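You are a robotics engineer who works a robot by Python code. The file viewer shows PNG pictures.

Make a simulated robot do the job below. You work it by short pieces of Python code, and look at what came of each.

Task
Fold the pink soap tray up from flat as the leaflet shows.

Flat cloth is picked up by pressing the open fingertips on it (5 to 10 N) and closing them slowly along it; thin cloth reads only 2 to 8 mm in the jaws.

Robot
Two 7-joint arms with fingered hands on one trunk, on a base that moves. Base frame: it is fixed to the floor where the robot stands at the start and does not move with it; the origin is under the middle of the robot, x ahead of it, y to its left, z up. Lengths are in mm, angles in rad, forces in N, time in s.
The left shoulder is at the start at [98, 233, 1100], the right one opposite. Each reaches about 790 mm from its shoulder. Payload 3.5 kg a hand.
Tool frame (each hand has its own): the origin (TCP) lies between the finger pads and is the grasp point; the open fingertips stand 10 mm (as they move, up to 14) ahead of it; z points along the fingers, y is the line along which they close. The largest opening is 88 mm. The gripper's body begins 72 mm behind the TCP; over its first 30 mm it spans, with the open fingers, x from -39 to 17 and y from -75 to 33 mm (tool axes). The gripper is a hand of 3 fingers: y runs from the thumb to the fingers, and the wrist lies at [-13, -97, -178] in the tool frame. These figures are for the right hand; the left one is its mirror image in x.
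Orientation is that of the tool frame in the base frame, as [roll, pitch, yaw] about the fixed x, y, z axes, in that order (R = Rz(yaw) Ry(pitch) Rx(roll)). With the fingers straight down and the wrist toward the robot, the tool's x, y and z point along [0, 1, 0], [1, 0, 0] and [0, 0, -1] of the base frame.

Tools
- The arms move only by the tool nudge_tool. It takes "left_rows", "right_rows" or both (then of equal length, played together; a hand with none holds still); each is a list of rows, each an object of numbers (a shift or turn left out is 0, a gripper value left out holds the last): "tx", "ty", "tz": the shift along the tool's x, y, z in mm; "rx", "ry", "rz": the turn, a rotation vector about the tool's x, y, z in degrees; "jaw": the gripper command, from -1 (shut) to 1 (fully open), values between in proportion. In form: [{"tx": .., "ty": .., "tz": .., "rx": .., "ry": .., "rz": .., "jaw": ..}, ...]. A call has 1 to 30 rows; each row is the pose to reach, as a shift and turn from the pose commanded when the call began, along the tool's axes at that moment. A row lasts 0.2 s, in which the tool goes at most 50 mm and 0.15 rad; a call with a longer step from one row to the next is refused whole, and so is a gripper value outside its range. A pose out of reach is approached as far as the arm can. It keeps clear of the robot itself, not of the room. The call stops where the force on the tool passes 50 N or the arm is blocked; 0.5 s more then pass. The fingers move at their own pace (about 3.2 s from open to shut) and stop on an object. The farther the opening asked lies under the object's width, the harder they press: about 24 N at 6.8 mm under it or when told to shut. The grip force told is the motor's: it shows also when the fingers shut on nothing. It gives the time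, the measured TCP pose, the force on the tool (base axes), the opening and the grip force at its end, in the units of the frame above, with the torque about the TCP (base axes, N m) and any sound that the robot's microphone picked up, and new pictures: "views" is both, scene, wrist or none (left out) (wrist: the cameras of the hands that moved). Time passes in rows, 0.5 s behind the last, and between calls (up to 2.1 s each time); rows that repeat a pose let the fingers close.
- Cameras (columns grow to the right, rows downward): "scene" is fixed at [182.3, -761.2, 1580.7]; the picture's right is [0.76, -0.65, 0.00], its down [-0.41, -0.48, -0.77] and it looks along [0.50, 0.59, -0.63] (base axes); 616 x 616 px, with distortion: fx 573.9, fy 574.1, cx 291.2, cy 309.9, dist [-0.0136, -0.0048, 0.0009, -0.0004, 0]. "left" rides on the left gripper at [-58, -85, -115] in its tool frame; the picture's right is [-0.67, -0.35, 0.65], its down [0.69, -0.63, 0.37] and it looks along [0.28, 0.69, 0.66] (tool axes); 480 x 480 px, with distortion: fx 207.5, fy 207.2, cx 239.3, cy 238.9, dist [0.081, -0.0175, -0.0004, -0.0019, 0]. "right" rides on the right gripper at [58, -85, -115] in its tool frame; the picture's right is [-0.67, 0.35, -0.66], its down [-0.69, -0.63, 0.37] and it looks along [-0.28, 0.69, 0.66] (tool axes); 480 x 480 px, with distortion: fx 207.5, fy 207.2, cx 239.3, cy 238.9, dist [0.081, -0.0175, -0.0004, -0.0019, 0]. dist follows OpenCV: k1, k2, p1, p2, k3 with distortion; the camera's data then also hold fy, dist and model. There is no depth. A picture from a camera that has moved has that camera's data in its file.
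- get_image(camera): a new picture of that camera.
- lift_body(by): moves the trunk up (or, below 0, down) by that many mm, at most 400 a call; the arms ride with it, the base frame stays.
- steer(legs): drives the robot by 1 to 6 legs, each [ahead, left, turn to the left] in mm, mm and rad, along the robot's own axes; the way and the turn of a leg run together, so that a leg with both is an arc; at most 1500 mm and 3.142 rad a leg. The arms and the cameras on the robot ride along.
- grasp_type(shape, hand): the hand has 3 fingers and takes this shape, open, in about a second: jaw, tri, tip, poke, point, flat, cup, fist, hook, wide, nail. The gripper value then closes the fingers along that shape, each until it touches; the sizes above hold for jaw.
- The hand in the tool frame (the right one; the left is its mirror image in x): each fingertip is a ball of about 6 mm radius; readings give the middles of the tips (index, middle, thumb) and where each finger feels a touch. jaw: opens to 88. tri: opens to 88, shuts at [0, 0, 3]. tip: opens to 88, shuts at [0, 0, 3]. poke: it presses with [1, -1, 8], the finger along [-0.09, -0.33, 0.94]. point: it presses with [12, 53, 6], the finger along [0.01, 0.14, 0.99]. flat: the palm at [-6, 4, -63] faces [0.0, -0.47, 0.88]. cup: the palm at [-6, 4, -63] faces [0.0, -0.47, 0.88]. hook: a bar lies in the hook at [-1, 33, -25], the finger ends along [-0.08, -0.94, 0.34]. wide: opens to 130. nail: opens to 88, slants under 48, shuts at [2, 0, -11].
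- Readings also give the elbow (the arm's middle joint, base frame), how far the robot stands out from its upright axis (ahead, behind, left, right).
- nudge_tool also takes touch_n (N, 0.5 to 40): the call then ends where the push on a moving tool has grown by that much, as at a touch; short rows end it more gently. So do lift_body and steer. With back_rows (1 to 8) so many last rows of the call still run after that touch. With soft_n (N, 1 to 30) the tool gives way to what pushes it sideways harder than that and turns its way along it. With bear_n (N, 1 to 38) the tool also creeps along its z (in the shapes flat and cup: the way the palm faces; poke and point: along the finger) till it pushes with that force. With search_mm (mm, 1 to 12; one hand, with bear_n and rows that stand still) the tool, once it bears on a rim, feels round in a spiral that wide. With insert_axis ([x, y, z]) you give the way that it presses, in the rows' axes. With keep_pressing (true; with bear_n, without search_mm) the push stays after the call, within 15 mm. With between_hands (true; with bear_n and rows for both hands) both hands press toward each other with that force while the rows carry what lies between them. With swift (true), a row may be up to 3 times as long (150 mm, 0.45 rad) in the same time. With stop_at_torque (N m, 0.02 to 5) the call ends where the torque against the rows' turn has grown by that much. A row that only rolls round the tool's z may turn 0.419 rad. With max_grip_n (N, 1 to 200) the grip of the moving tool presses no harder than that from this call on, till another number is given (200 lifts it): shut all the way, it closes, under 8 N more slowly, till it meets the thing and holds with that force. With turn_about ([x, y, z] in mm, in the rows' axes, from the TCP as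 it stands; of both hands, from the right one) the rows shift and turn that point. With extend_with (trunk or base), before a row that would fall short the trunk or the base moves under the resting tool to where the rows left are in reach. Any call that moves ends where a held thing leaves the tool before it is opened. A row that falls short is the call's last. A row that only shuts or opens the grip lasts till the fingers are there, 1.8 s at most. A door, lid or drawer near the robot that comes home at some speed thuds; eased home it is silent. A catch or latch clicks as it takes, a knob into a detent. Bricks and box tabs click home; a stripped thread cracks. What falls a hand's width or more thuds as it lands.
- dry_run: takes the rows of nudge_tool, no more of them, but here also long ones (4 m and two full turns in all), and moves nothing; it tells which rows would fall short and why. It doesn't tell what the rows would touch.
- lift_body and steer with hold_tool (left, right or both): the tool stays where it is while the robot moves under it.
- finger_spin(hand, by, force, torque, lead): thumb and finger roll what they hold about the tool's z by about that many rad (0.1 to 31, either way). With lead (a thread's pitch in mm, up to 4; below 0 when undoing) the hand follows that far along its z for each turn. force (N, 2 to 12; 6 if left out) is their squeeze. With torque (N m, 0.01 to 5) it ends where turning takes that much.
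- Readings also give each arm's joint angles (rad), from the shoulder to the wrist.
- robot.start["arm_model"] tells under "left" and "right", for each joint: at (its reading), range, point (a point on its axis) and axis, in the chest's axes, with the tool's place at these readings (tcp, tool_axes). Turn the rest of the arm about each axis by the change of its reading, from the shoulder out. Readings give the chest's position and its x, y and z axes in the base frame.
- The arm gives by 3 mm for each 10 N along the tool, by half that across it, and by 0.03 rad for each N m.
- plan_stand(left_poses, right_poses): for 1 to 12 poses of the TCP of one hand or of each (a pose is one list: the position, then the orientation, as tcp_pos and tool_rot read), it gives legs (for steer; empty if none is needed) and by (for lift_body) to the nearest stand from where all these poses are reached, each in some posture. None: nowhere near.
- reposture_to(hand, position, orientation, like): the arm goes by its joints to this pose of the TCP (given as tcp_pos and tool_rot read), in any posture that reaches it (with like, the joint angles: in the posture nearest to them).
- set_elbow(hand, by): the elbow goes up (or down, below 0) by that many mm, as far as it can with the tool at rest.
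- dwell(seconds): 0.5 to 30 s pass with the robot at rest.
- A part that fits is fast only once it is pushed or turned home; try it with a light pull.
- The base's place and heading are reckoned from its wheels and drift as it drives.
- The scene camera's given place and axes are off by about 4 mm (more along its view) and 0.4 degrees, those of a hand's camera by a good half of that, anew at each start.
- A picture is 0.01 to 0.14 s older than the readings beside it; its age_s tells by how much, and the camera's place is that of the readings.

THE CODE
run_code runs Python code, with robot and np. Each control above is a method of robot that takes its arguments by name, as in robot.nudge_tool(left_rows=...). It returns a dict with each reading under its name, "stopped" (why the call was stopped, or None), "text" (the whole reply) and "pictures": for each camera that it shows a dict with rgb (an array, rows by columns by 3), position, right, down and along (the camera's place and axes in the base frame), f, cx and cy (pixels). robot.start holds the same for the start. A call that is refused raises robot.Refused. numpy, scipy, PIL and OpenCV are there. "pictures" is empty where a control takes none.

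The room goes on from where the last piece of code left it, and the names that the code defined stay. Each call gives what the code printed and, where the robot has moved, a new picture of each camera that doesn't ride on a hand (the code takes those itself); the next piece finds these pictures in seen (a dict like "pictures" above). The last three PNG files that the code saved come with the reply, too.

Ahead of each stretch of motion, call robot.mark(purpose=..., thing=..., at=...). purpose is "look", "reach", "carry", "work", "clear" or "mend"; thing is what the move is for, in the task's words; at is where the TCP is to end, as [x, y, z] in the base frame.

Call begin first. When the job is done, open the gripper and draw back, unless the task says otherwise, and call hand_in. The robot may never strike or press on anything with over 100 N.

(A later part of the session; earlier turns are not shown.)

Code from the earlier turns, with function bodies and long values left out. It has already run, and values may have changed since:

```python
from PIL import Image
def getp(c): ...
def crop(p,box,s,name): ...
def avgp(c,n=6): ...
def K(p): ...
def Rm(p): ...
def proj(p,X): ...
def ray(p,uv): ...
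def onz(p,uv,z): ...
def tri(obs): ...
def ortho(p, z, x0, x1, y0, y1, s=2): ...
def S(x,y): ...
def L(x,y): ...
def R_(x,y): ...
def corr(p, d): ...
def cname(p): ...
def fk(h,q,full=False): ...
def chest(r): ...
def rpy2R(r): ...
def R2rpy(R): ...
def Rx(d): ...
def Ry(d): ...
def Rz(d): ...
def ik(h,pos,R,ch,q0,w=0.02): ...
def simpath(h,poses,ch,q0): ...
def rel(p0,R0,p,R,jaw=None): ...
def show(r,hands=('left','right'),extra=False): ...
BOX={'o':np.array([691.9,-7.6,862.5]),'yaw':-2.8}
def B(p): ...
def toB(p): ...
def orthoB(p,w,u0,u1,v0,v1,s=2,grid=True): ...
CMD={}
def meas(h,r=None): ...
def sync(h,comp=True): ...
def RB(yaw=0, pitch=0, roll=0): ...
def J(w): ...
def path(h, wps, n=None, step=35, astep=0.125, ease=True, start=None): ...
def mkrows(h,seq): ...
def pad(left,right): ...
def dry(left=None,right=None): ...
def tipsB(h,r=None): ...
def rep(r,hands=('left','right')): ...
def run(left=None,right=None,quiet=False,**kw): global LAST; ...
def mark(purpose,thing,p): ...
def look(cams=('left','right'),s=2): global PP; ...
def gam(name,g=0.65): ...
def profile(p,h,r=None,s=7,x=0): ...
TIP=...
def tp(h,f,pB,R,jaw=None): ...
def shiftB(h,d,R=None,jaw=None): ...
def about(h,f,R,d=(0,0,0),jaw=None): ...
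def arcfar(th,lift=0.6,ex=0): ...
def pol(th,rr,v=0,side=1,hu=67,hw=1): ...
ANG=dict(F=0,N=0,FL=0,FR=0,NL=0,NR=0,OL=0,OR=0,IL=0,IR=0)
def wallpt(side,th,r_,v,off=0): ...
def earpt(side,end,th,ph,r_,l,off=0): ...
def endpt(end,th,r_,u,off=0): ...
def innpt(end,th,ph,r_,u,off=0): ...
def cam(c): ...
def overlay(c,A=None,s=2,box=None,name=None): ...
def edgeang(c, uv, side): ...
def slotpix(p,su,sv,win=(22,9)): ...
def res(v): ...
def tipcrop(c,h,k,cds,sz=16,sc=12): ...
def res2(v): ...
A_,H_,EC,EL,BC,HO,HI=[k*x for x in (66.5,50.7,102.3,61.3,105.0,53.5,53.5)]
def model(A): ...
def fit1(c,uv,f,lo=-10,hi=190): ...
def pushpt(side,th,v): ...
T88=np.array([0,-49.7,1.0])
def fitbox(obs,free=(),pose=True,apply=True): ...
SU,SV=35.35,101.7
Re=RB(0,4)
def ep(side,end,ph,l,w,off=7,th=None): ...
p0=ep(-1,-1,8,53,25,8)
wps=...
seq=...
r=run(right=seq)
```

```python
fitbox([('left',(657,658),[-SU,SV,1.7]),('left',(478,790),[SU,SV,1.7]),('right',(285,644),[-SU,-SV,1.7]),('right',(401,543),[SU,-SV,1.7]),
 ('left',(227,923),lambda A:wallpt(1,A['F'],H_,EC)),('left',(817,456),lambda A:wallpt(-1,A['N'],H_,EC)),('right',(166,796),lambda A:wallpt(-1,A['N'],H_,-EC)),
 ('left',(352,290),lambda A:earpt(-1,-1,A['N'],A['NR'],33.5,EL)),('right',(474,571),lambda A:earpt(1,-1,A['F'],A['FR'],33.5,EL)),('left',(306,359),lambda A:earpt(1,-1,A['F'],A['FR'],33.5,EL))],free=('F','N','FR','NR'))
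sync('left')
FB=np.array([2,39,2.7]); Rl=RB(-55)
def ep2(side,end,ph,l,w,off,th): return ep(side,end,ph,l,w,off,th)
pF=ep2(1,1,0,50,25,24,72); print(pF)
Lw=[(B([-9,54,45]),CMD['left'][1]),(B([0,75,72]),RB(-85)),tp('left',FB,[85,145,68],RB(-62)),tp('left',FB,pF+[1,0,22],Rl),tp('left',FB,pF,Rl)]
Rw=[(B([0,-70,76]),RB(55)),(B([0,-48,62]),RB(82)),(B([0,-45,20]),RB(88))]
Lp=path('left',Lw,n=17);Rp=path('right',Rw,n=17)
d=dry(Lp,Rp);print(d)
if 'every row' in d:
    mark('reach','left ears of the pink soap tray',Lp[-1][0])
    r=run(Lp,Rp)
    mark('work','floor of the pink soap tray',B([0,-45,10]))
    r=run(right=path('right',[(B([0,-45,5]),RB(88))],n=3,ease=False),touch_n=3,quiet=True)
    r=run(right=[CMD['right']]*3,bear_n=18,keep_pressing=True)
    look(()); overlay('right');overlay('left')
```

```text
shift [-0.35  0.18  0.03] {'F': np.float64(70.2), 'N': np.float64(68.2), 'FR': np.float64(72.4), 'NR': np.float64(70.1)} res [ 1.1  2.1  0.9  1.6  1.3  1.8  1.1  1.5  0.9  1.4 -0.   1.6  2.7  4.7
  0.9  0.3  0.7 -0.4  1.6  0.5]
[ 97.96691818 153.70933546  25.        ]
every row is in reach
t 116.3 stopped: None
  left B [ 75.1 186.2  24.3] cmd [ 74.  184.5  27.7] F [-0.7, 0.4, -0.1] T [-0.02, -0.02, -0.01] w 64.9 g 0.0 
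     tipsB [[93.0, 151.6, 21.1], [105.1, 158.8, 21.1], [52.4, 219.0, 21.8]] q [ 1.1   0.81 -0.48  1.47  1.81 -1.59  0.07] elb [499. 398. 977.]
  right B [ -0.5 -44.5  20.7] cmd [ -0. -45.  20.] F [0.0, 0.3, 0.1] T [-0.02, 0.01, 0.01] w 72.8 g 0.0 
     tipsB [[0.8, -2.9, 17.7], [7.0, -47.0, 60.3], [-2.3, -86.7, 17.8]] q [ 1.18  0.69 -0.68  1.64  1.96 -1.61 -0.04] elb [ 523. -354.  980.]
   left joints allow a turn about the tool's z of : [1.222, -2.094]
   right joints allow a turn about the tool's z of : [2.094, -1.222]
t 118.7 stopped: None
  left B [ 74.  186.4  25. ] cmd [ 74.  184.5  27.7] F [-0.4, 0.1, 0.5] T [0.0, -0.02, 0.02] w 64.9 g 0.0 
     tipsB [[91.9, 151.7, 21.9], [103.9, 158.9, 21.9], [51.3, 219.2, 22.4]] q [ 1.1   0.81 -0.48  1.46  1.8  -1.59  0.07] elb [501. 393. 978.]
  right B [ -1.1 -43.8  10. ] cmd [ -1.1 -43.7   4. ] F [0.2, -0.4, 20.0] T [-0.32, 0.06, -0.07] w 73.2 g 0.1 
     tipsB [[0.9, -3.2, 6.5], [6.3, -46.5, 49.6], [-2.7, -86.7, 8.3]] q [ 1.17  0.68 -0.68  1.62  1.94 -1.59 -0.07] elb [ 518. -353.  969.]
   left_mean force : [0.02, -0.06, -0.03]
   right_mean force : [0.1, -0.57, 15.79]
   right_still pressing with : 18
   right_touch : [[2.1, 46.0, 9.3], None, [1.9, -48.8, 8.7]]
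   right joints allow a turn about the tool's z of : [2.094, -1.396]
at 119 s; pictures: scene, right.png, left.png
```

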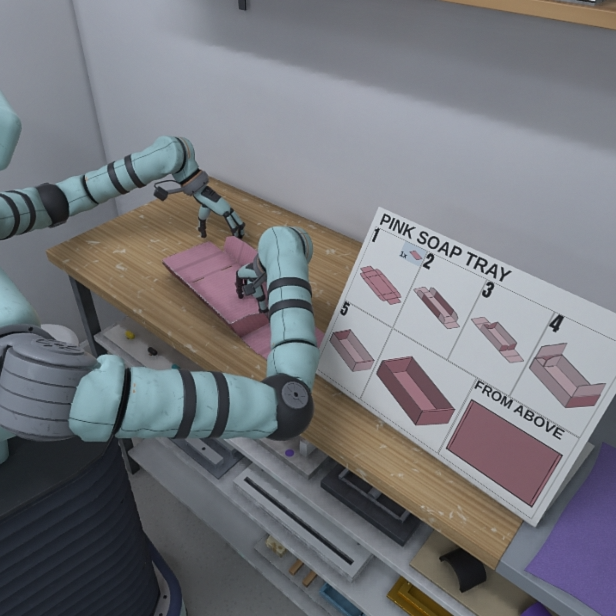

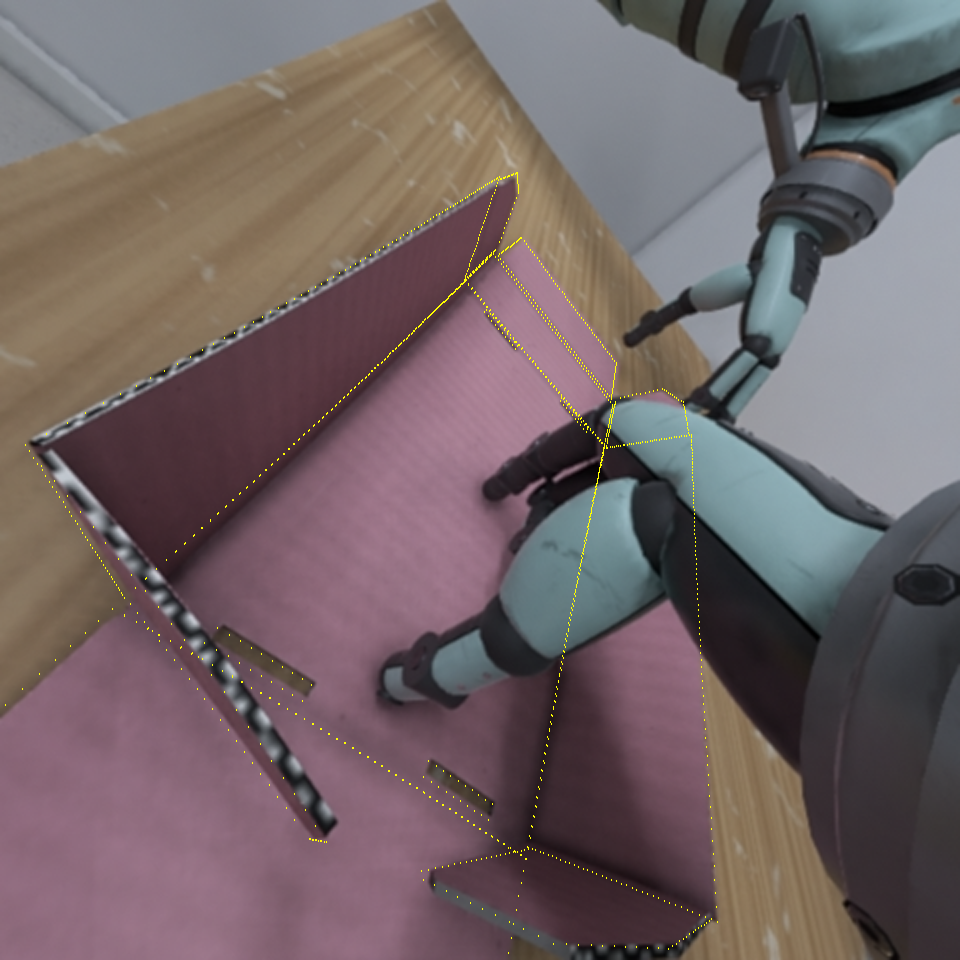

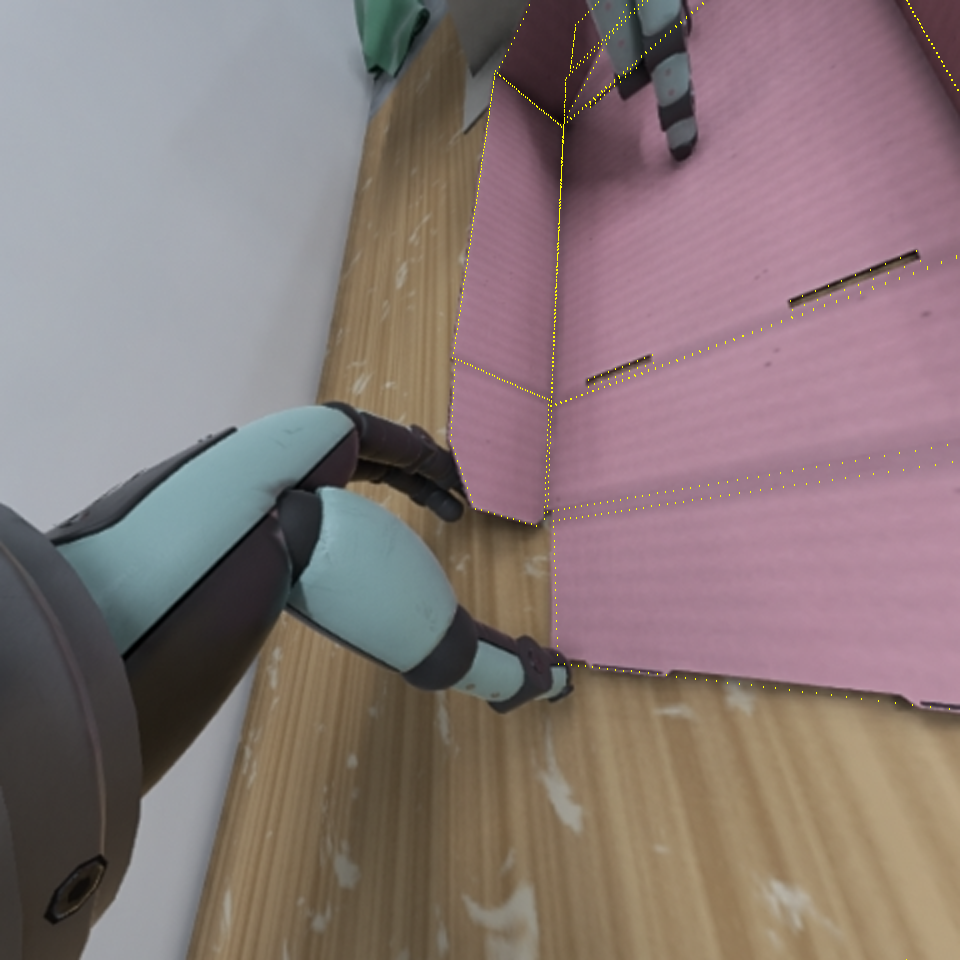

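```python
CMD['left']=(meas('left')[0],CMD['left'][1])
seq=[tp('left',FB,ep(1,1,ph,l,22,11,85),Rl) for ph,l in [(5,51),(25,51),(45,50),(65,49),(85,48),(105,50),(124,52)]]
mark('work','far left ear of the pink soap tray',seq[-1][0])
r=run(left=seq,touch_n=5,quiet=True); rep(r,('left',))
ANG['FL']=124
look(()); overlay('right');overlay('left')
```

```text
t 125.0 stopped: None
  left B [ -4.3 113.1  23.3] cmd [ -3.7 114.6  24.7] F [-0.6, 0.2, 0.6] T [-0.01, -0.02, 0.03] w 65.0 g 0.1 
     tipsB [[13.6, 78.4, 20.2], [25.6, 85.6, 20.2], [-26.9, 145.9, 20.7]] q [ 1.04  0.84 -0.58  1.86  1.68 -1.55  0.43] elb [484. 406. 965.]
   right_still pressing with : 18
   right_touch : [[1.4, 45.3, 9.5], None, [2.1, -46.8, 8.1]]
   left joints allow a turn about the tool's z of : [1.571, -1.745]
at 125 s; pictures: scene, right.png, left.png
```

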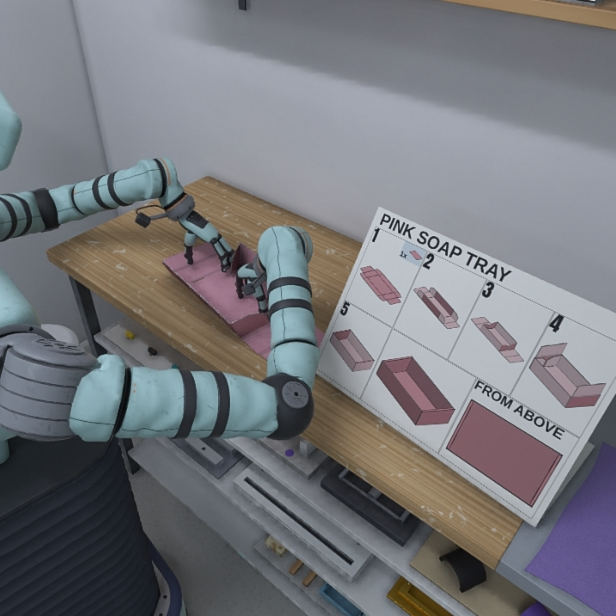

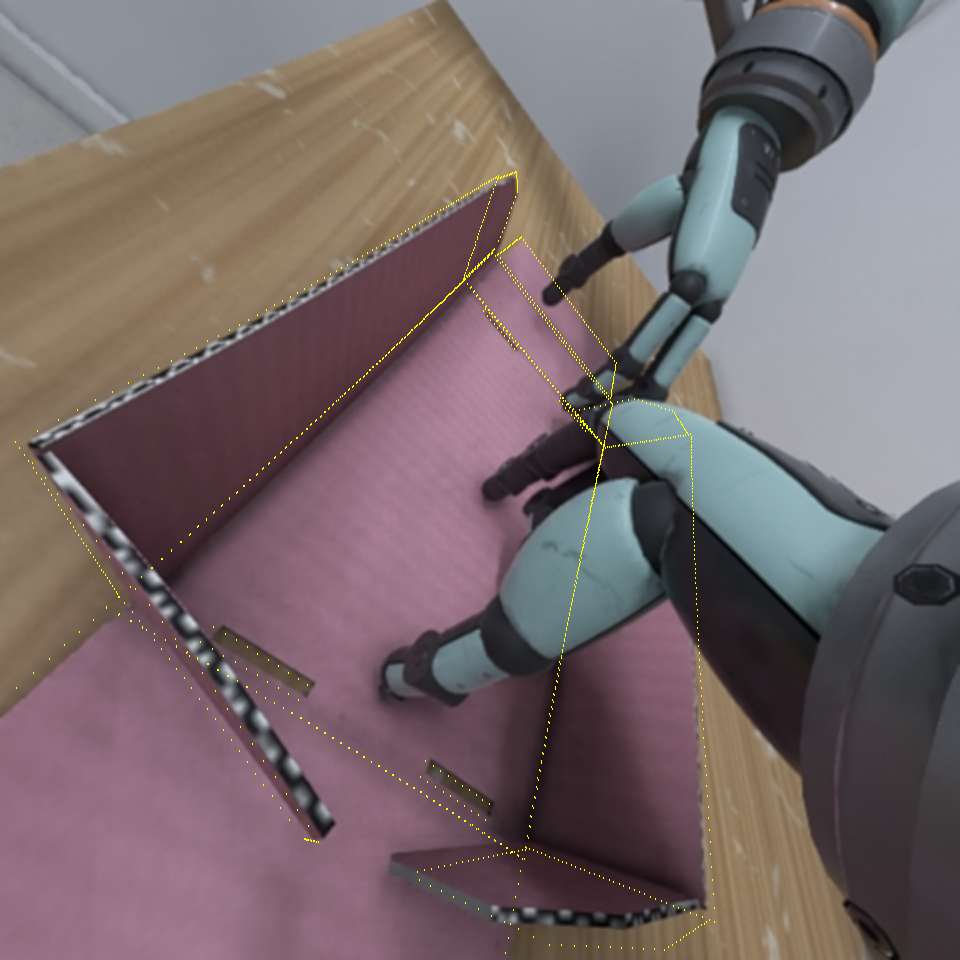

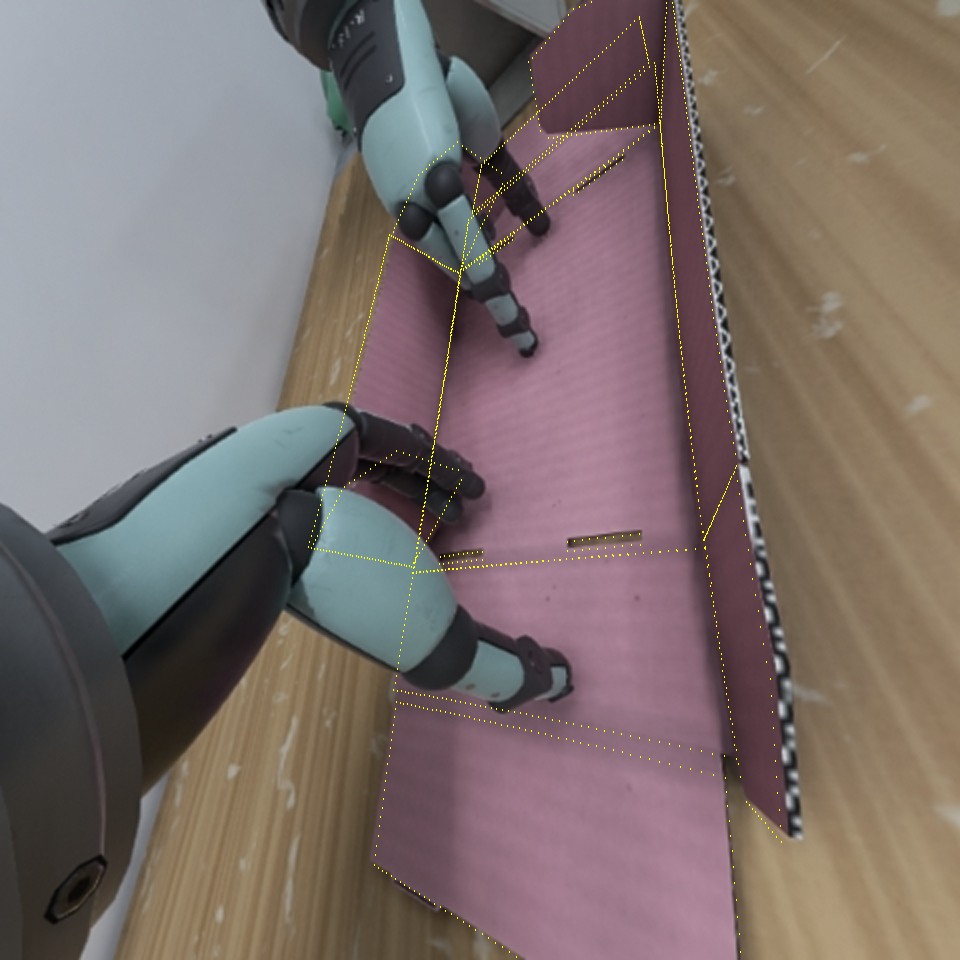

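```python
r=robot.dwell(seconds=3); LAST=r
wps=[tp('left',FB,p_,Rl) for p_ in [[8,112,24],[-15,150,28],[-68,186,30],[-100,175,26],[-102,156,22]]]
seq=path('left',wps,step=28)
mark('reach','near left ear of the pink soap tray',seq[-1][0])
r=run(left=seq,quiet=True); rep(r,('left',))
seq=[tp('left',FB,ep(-1,1,ph,l,22,off,85),Rl) for ph,l,off in [(5,53,13),(25,53,12),(45,52,11),(65,50,11),(85,49,12),(105,50,13),(124,52,13)]]
mark('work','near left ear of the pink soap tray',seq[-1][0])
r=run(left=seq,touch_n=5,quiet=True); rep(r,('left',))
ANG.update(FL=70,NL=124,F=80,N=80)
look(()); overlay('right');overlay('left')
```

```text
t 130.1 stopped: None
  left B [-125.3  187.    24.2] cmd [-126.   186.8   24.7] F [-0.4, -0.5, -0.5] T [0.0, 0.01, 0.0] w 65.0 g 0.0 
     tipsB [[-107.4, 152.4, 21.0], [-95.4, 159.6, 21.0], [-148.0, 219.8, 21.7]] q [ 0.63  1.18 -0.31  2.33  1.77 -1.46  0.46] elb [377. 501. 984.]
   right_still pressing with : 18
   right_touch : [[0.9, 45.7, 8.7], None, [1.8, -46.5, 8.4]]
   left joints allow a turn about the tool's z of : [1.745, -0.698]
t 135.8 stopped: None
  left B [-41.7 115.8  25. ] cmd [-43.2 116.2  24.7] F [-0.6, 0.8, 0.9] T [0.01, -0.03, 0.01] w 65.3 g 0.1 
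     tipsB [[-23.8, 81.2, 21.8], [-11.8, 88.4, 21.8], [-64.4, 148.6, 22.5]] q [ 0.97  0.89 -0.56  2.03  1.67 -1.57  0.53] elb [469. 422. 964.]
   right_still pressing with : 18
   right_touch : [[2.0, 44.8, 9.3], None, [2.4, -46.6, 8.1]]
   left joints allow a turn about the tool's z of : [1.745, -1.571]
at 136 s; pictures: scene, right.png, left.png
```

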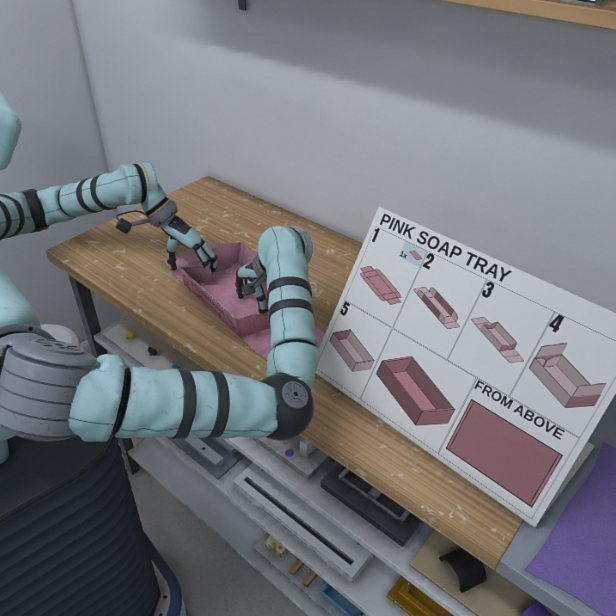

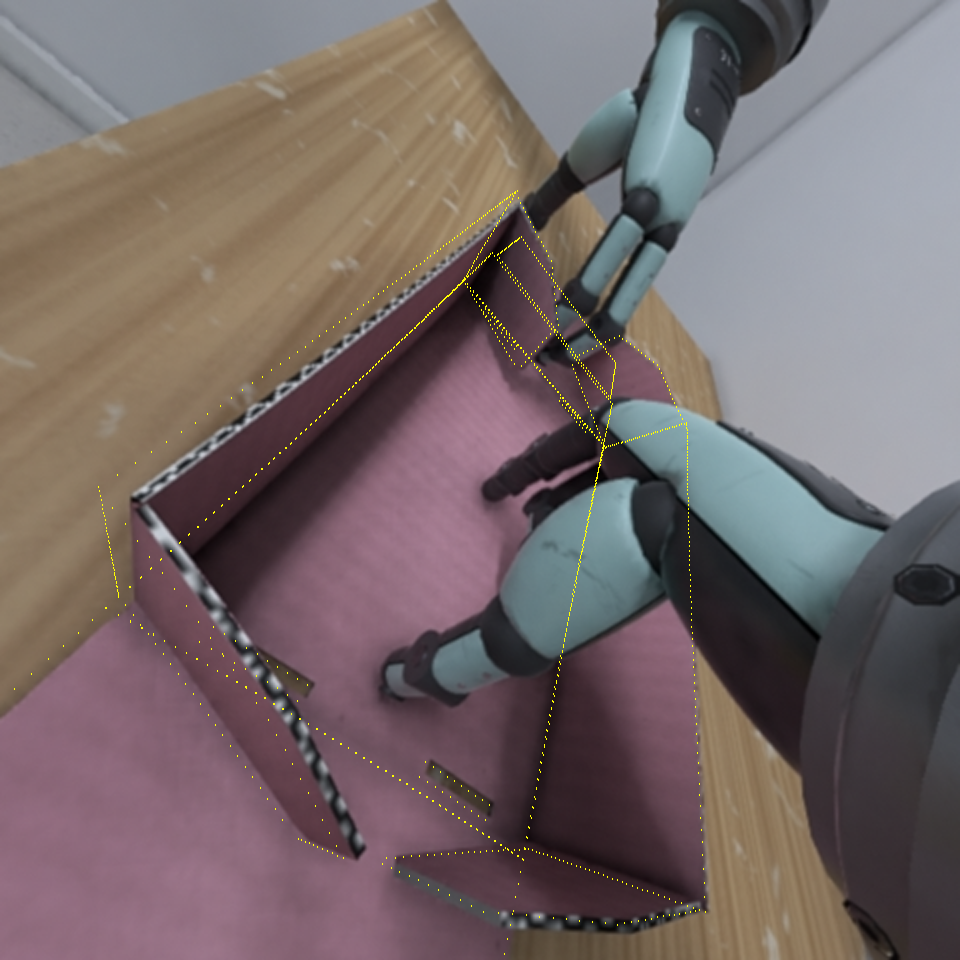

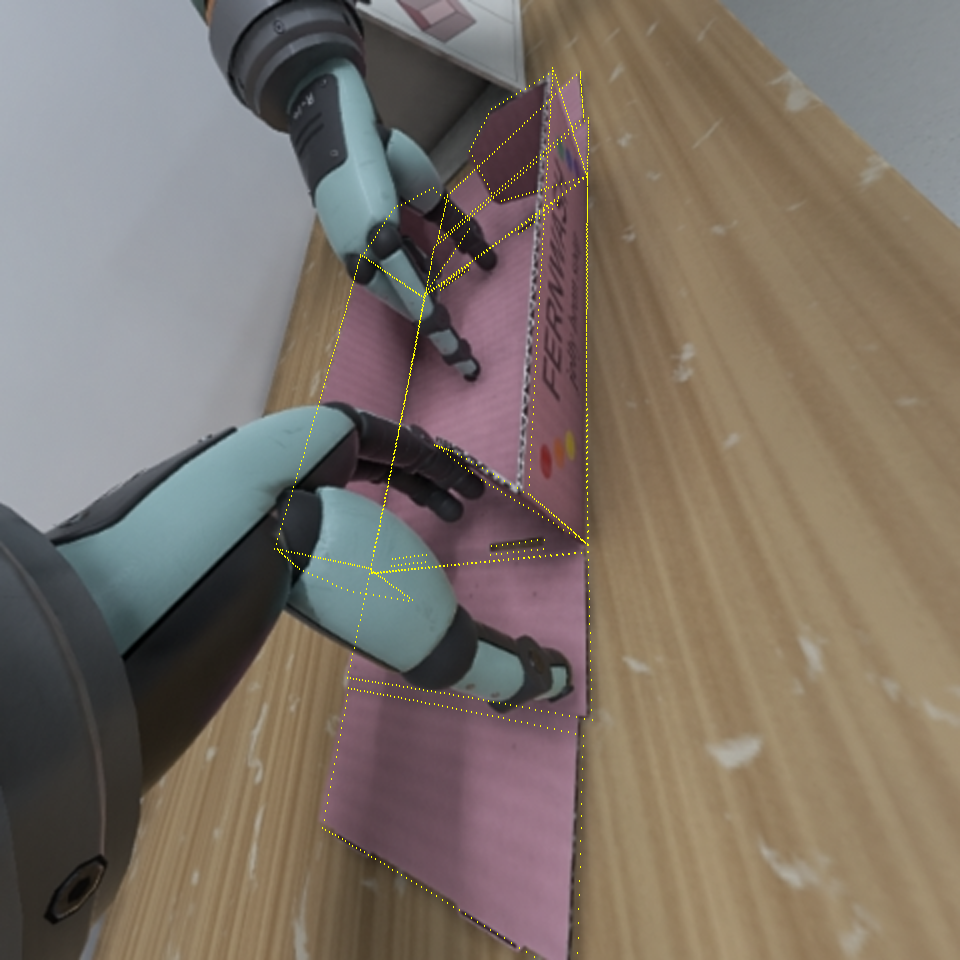

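```python
r=robot.dwell(seconds=3); LAST=r
wps=[tp('left',FB,p_,Rl) for p_ in [[-8,118,25],[10,150,32],[25,165,36]]]
seq=path('left',wps,step=28)
mark('reach','left end wall of the pink soap tray',seq[-1][0])
r=run(left=seq,quiet=True)
LAST=robot.grasp_type(shape='nail',hand='left'); rep(LAST)
ANG.update(NL=70,N=85)
look(()); overlay('right');overlay('left')
Image.fromarray(orthoB(cam('left'),1.7,-90,90,70,260,4)).save('a.png')
```

```text
t 141.2 stopped: None
  left B [  1.2 195.5  37.1] cmd [  1.  195.8  38.7] F [-0.8, -1.0, -0.4] T [0.0, -0.03, -0.01] w 88.1 g 0.0 
     tipsB [[28.0, 155.1, 35.5], [6.4, 201.8, 72.9], [-27.7, 236.9, 36.2]] q [ 0.94  0.98 -0.43  1.82  1.86 -1.57  0.24] elb [454. 450. 979.]
  right B [ -1.1 -43.4  10.2] cmd [ -1.1 -43.7   4. ] F [0.8, -1.3, 18.9] T [-0.08, 0.03, 0.01] w 73.2 g 4.8 
     tipsB [[0.6, -2.6, 5.5], [6.1, -44.9, 58.2], [-2.3, -85.7, 7.4]] q [ 1.17  0.68 -0.68  1.62  1.94 -1.59 -0.06] elb [ 519. -354.  970.]
   right_still pressing with : 18
   right_touch : [[1.6, 45.1, 9.4], None, [2.1, -46.9, 7.6]]
at 141 s; pictures: scene, right.png, left.png, a.png
```

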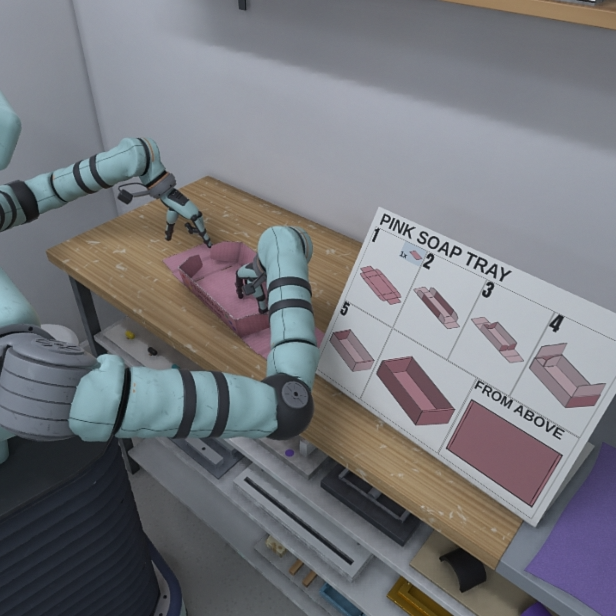

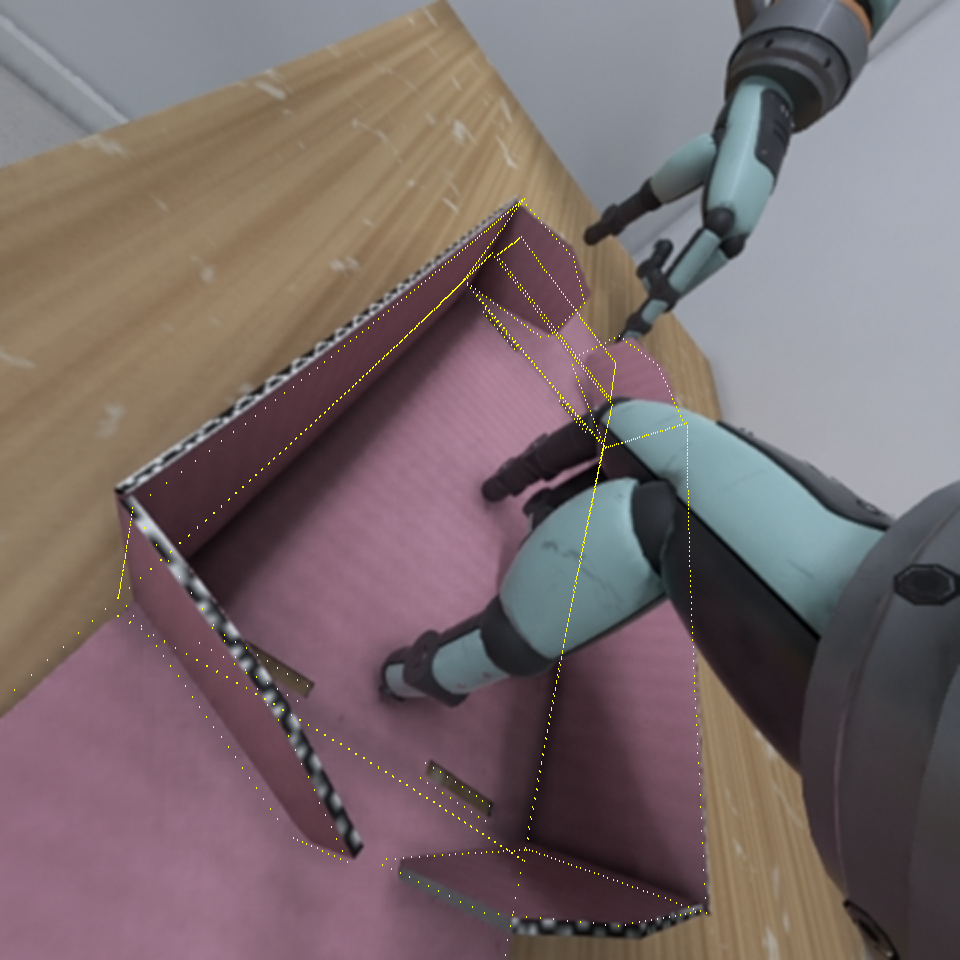

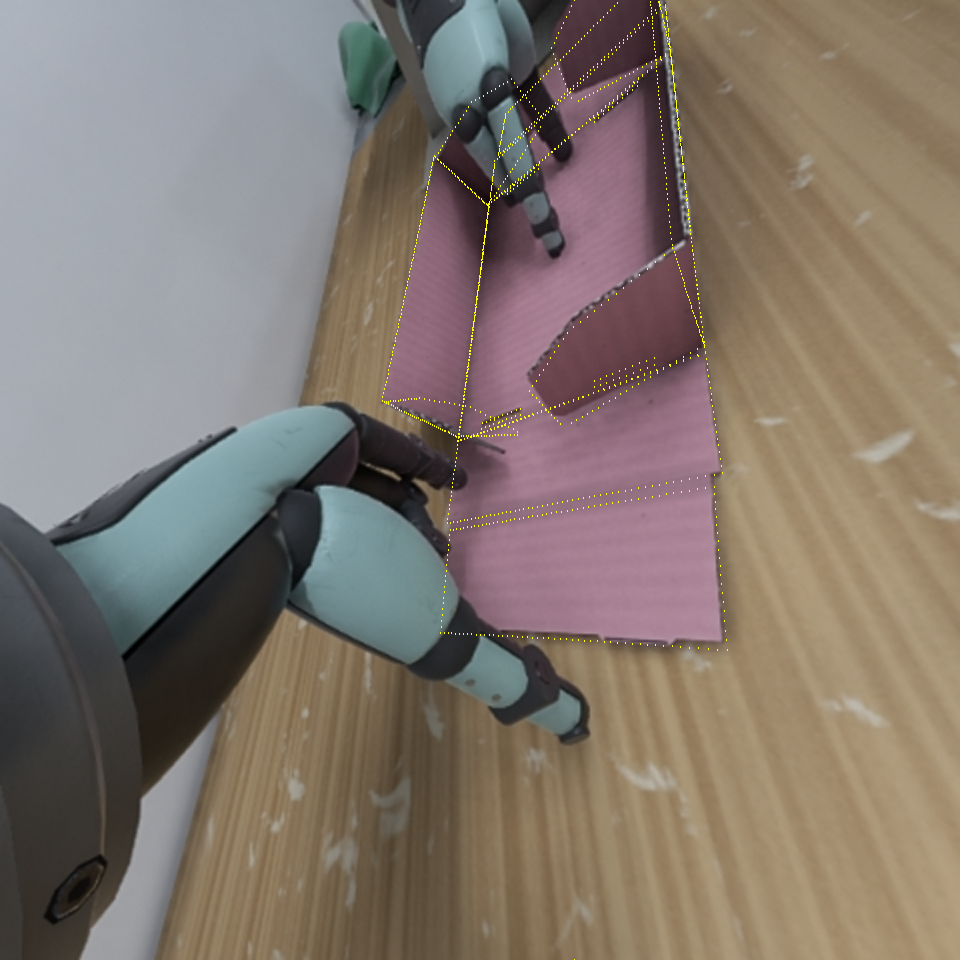

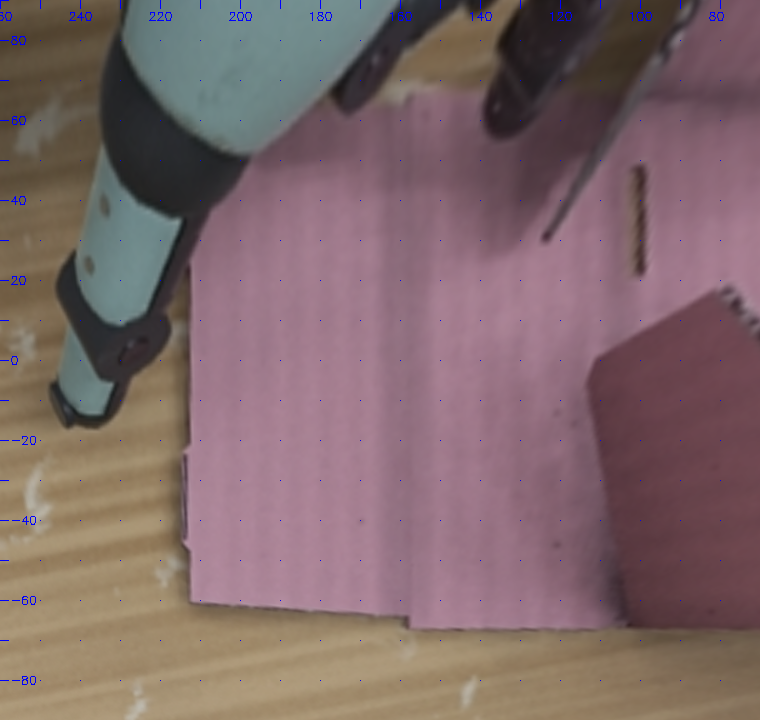

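```python
BOX['o']=B([0,-0.7,0]); ANG.update(FL=60,N=83,F=79)
CMD['left']=(meas('left')[0],CMD['left'][1])
TIP['left']['t']=np.array([-0.5,-26.7,-12.0]); Rl2=RB(-55,10)
seq=path('left',[tp('left','t',[-2,223,26],RB(-55,6),J(40)),tp('left','t',[0,224,14],Rl2,J(40))],n=9)
mark('reach','left end wall of the pink soap tray',tp('left','t',[0,218,7],Rl2)[0])
r=run(left=seq,quiet=True); rep(r,('left',))
r=run(left=path('left',[tp('left','t',[0,224,3.5],Rl2)],n=7,ease=False),touch_n=1.8,quiet=True); rep(r,('left',)); print(r['left_fingertips'])
look(())
Image.fromarray(orthoB(cam('left'),1.7,-90,90,70,260,4)).save('a.png')
```

```text
t 143.2 stopped: None
  left B [ 17.4 201.5   7.9] cmd [ 16.7 201.    6.8] F [0.1, -0.7, -0.5] T [0.02, -0.01, 0.02] w 41.4 g 0.0 
     tipsB [[30.2, 181.3, 23.5], [17.4, 213.8, 46.4], [0.7, 224.7, 15.3]] q [ 0.78  0.9  -0.31  1.77  1.78 -1.39 -0.  ] elb [433. 442. 937.]
   right_still pressing with : 18
   right_touch : [[1.9, 44.9, 8.9], None, [2.2, -47.9, 7.7]]
   left joints allow a turn about the tool's z of : [1.92, -1.92]
t 145.2 stopped: stopped in row 7 (left hand): the force on the tool changed by as much as was asked; the commanded pose now lies on the row's line, as far along as the tool got
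  left B [ 17.2 202.2  -1.1] cmd [ 17.2 202.2  -1.1] F [0.5, -0.2, 1.3] T [0.01, 0.03, -0.01] w 41.1 g 0.1 
     tipsB [[30.0, 181.9, 14.5], [18.5, 214.2, 37.5], [-0.0, 224.9, 6.2]] q [ 0.77  0.9  -0.31  1.76  1.76 -1.38 -0.02] elb [429. 443. 936.]
   right_still pressing with : 18
   right_touch : [[1.6, 45.0, 9.0], None, [2.3, -46.9, 8.3]]
   left joints allow a turn about the tool's z of : [4.189, -1.92]
   stopped in row 7 (left hand) : the force on the tool changed by as much as was asked; the commanded pose now lies on the row's line, as far along as the tool got
[[-1.1, 26.3, -11.3], [8.0, -2.3, -39.6], [-1.1, -26.8, -12.1]]
at 145 s; pictures: scene, a.png
```

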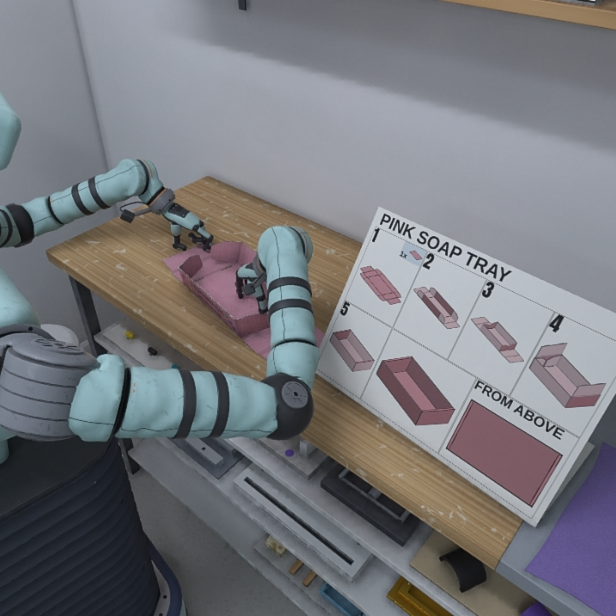

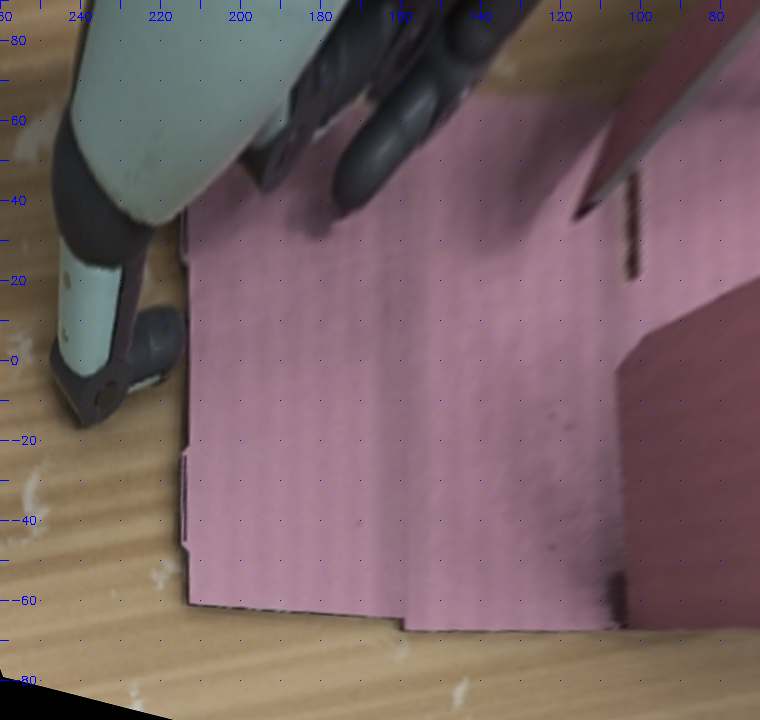

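```python
Rl2=CMD['left'][1]
seq=[about('left','t',Rl2,[0,-12.6*s_,-0.2]) for s_ in (.25,.5,.75,1)]
mark('work','left end wall of the pink soap tray',seq[-1][0])
r=run(left=seq); print(r['left_fingertips'])
```

```text
t 146.4 stopped: None
  left B [ 16.4 193.1  -0.5] cmd [ 17.2 189.6  -1.3] F [-0.5, 13.1, 4.2] T [0.04, 0.04, -0.19] w 40.9 g 0.1 
     tipsB [[29.2, 172.7, 15.1], [17.8, 204.9, 38.2], [0.1, 218.8, 5.3]] q [ 0.79  0.88 -0.34  1.77  1.74 -1.38  0.01] elb [436. 437. 933.]
  right B [ -0.8 -41.8  10.6] cmd [ -1.1 -43.    4. ] F [0.2, -5.4, 19.0] T [0.11, 0.02, -0.01] w 73.2 g 4.6 
     tipsB [[2.0, -1.4, 7.2], [6.4, -43.6, 58.6], [-2.6, -85.0, 8.2]] q [ 1.16  0.68 -0.68  1.62  1.94 -1.59 -0.07] elb [ 519. -353.  970.]
   left_touch : [None, None, [0.2, -25.7, -6.2]]
   right_still pressing with : 18
   right_touch : [[1.8, 44.0, 9.1], None, [2.0, -47.9, 8.0]]
   left joints allow a turn about the tool's z of : [4.189, -1.745]
[[-1.1, 26.3, -11.3], [8.0, -2.3, -39.6], [1.3, -29.0, -10.8]]
at 146 s; pictures: scene
```

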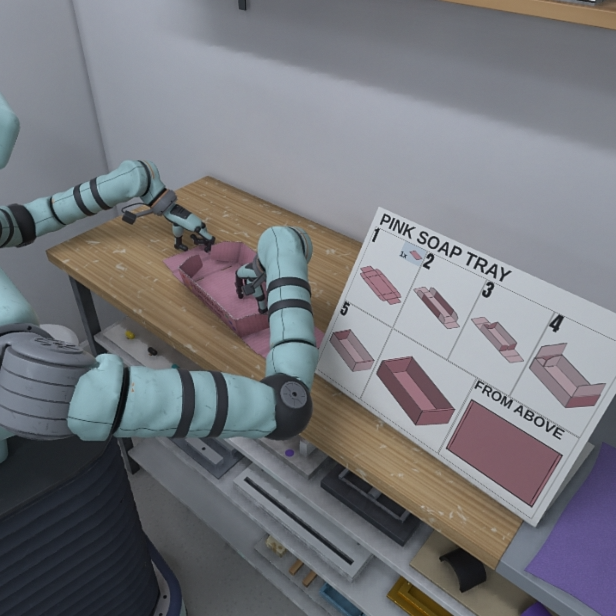

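```python
ctl=TIP['left']['t']+np.array([-3.2,3.0,6.6])
c0=toB(CMD['left'][0]+CMD['left'][1]@ctl); SP=160.3; r0=c0[1]-SP+0.7; print(c0,r0)
def polE(th,rr,u,end,hv=SP,hw=0.8): t=np.radians(th); return [u,end*(hv+rr*np.cos(t)),hw+rr*np.sin(t)]
seq=[tp('left',ctl,polE(t,r0,c0[0],1),Rl2) for t in [0,3,8,15,24,34,45,56]]
mark('work','left end wall of the pink soap tray',seq[-1][0])
r=run(left=seq); print(r['left_fingertips'])
ANG['IL']=54
look(()); overlay('right');overlay('left'); overlay('scene',s=6,box=(130,190,300,340))
```

```text
[  0.22691927 207.38475825  -0.09749994] 47.78475824558389
t 148.5 stopped: None
  left B [ 15.6 167.5  40.7] cmd [ 17.2 169.3  39.2] F [1.6, 2.5, 1.5] T [0.04, 0.01, -0.06] w 39.9 g 0.0 
     tipsB [[28.4, 147.2, 56.3], [17.1, 179.4, 79.3], [-2.6, 189.2, 48.7]] q [ 0.89  0.9  -0.37  1.82  1.76 -1.42  0.15] elb [453. 434. 954.]
  right B [ -1.7 -43.   11.9] cmd [ -1.1 -43.    4. ] F [0.8, -2.0, 18.1] T [0.06, 0.02, -0.01] w 72.6 g 2.3 
     tipsB [[-1.2, -5.1, 8.9], [6.1, -46.5, 58.1], [-3.7, -84.0, 8.4]] q [ 1.16  0.68 -0.68  1.62  1.94 -1.59 -0.07] elb [ 519. -356.  968.]
   left_touch : [None, None, [-5.2, -21.8, -10.0]]
   right_still pressing with : 18
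   right_touch : [[1.3, 42.4, 9.3], None, [1.6, -45.9, 9.9]]
   left joints allow a turn about the tool's z of : [1.745, -1.745]
[[-1.1, 26.3, -11.3], [8.0, -2.3, -39.6], [-2.6, -26.4, -12.7]]
at 149 s; pictures: scene, right.png, left.png, scene.png
```

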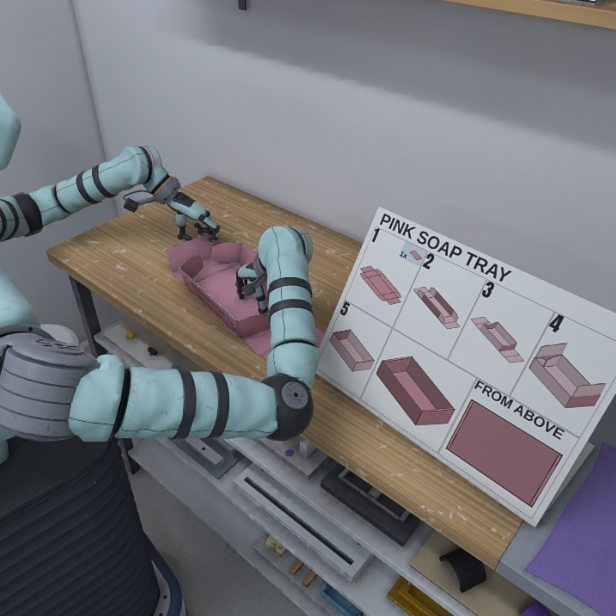

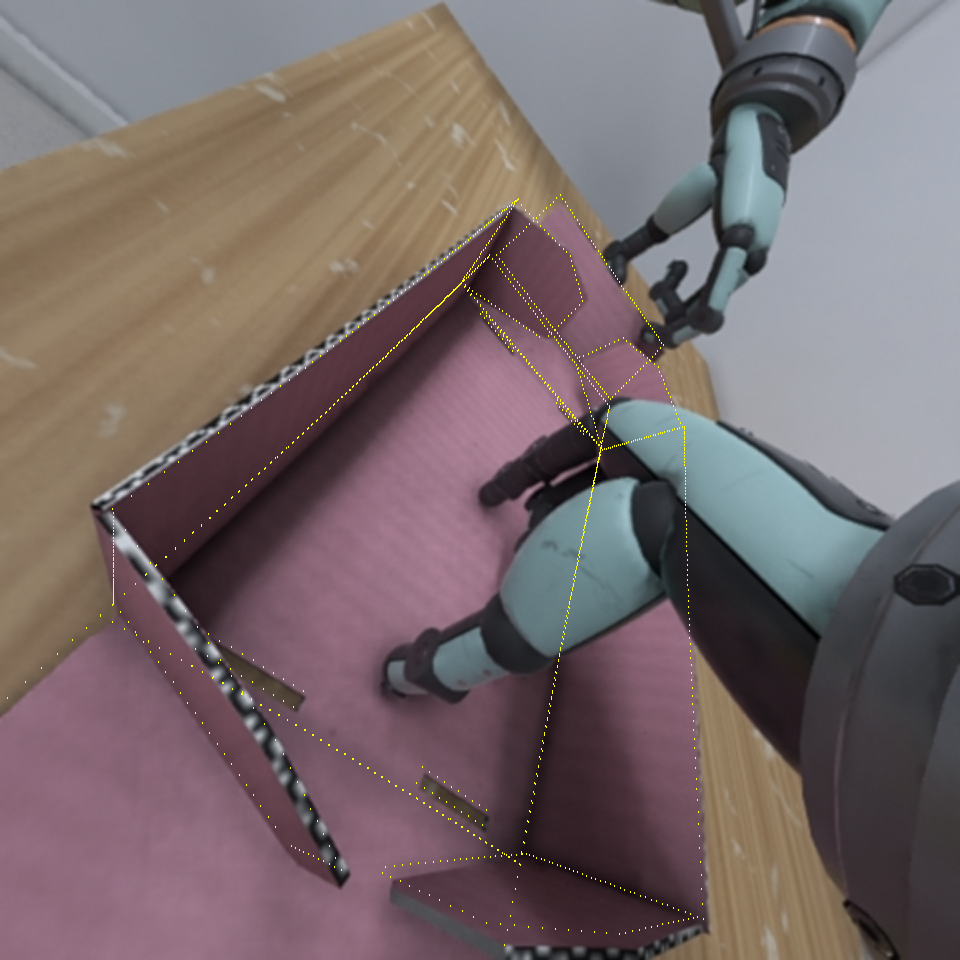

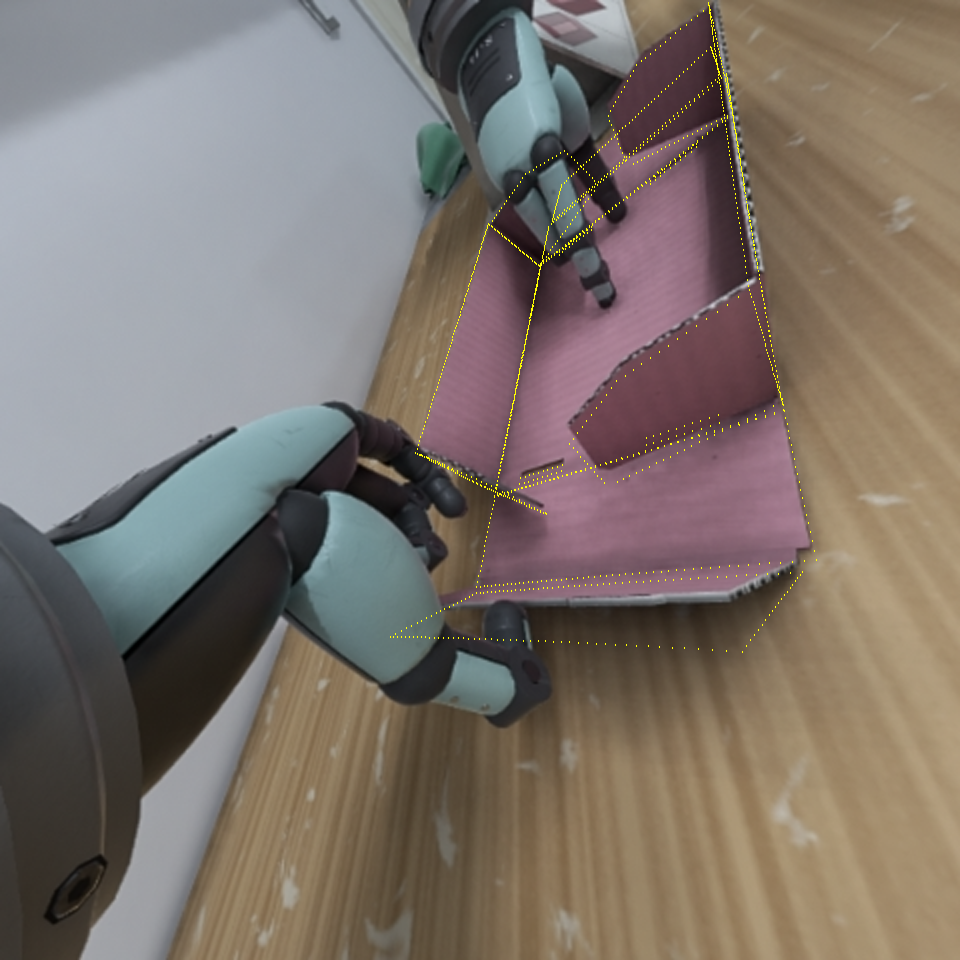

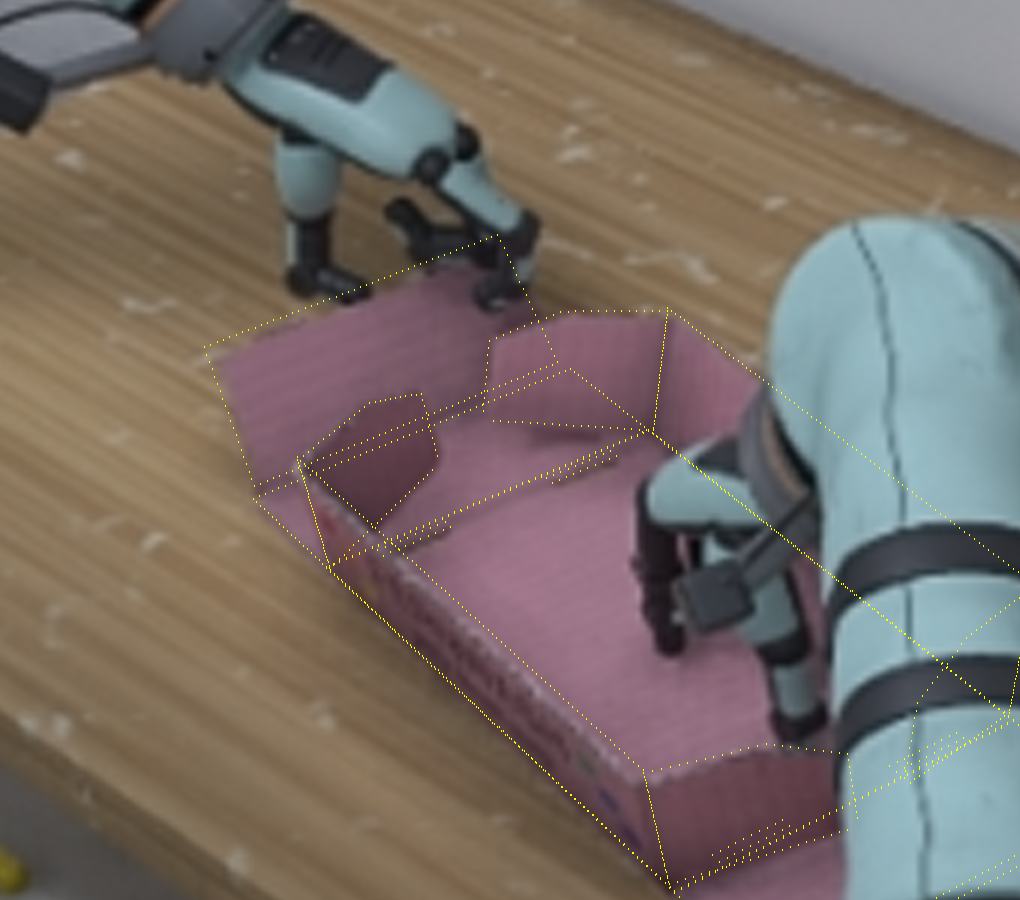

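```python
BOX['o']=B([0,-2.3,0])
seq=path('left',[tp('left','t',p_,Rl2) for p_ in [[0,200,54],[0,218,44],[0,227,24],[0,224,9]]],n=7,ease=False)
mark('reach','left end wall of the pink soap tray',seq[-1][0])
r=run(left=seq)
ANG['IL']=25
look(()); overlay('right');overlay('left'); overlay('scene',s=6,box=(130,190,300,340))
```

```text
t 150.8 stopped: None
  left B [ 14.7 200.8   2.5] cmd [ 16.7 201.    1.8] F [0.0, -1.0, -0.5] T [0.0, 0.01, 0.0] w 41.3 g 0.0 
     tipsB [[27.5, 180.5, 18.1], [16.1, 212.7, 41.1], [-2.4, 224.2, 9.9]] q [ 0.77  0.9  -0.31  1.78  1.76 -1.39  0.  ] elb [431. 443. 936.]
  right B [ -1.6 -40.7  11.9] cmd [ -1.1 -40.7   4. ] F [0.6, -2.1, 18.4] T [0.12, 0.01, -0.04] w 72.8 g 2.7 
     tipsB [[-1.1, -2.8, 8.9], [7.2, -44.3, 55.8], [-3.6, -81.7, 8.4]] q [ 1.17  0.68 -0.68  1.62  1.94 -1.59 -0.07] elb [ 519. -356.  968.]
   right_still pressing with : 18
   right_touch : [[2.2, 41.9, 10.0], None, [1.3, -45.2, 8.3]]
   left joints allow a turn about the tool's z of : [4.189, -1.92]
at 151 s; pictures: scene, right.png, left.png, scene.png
```

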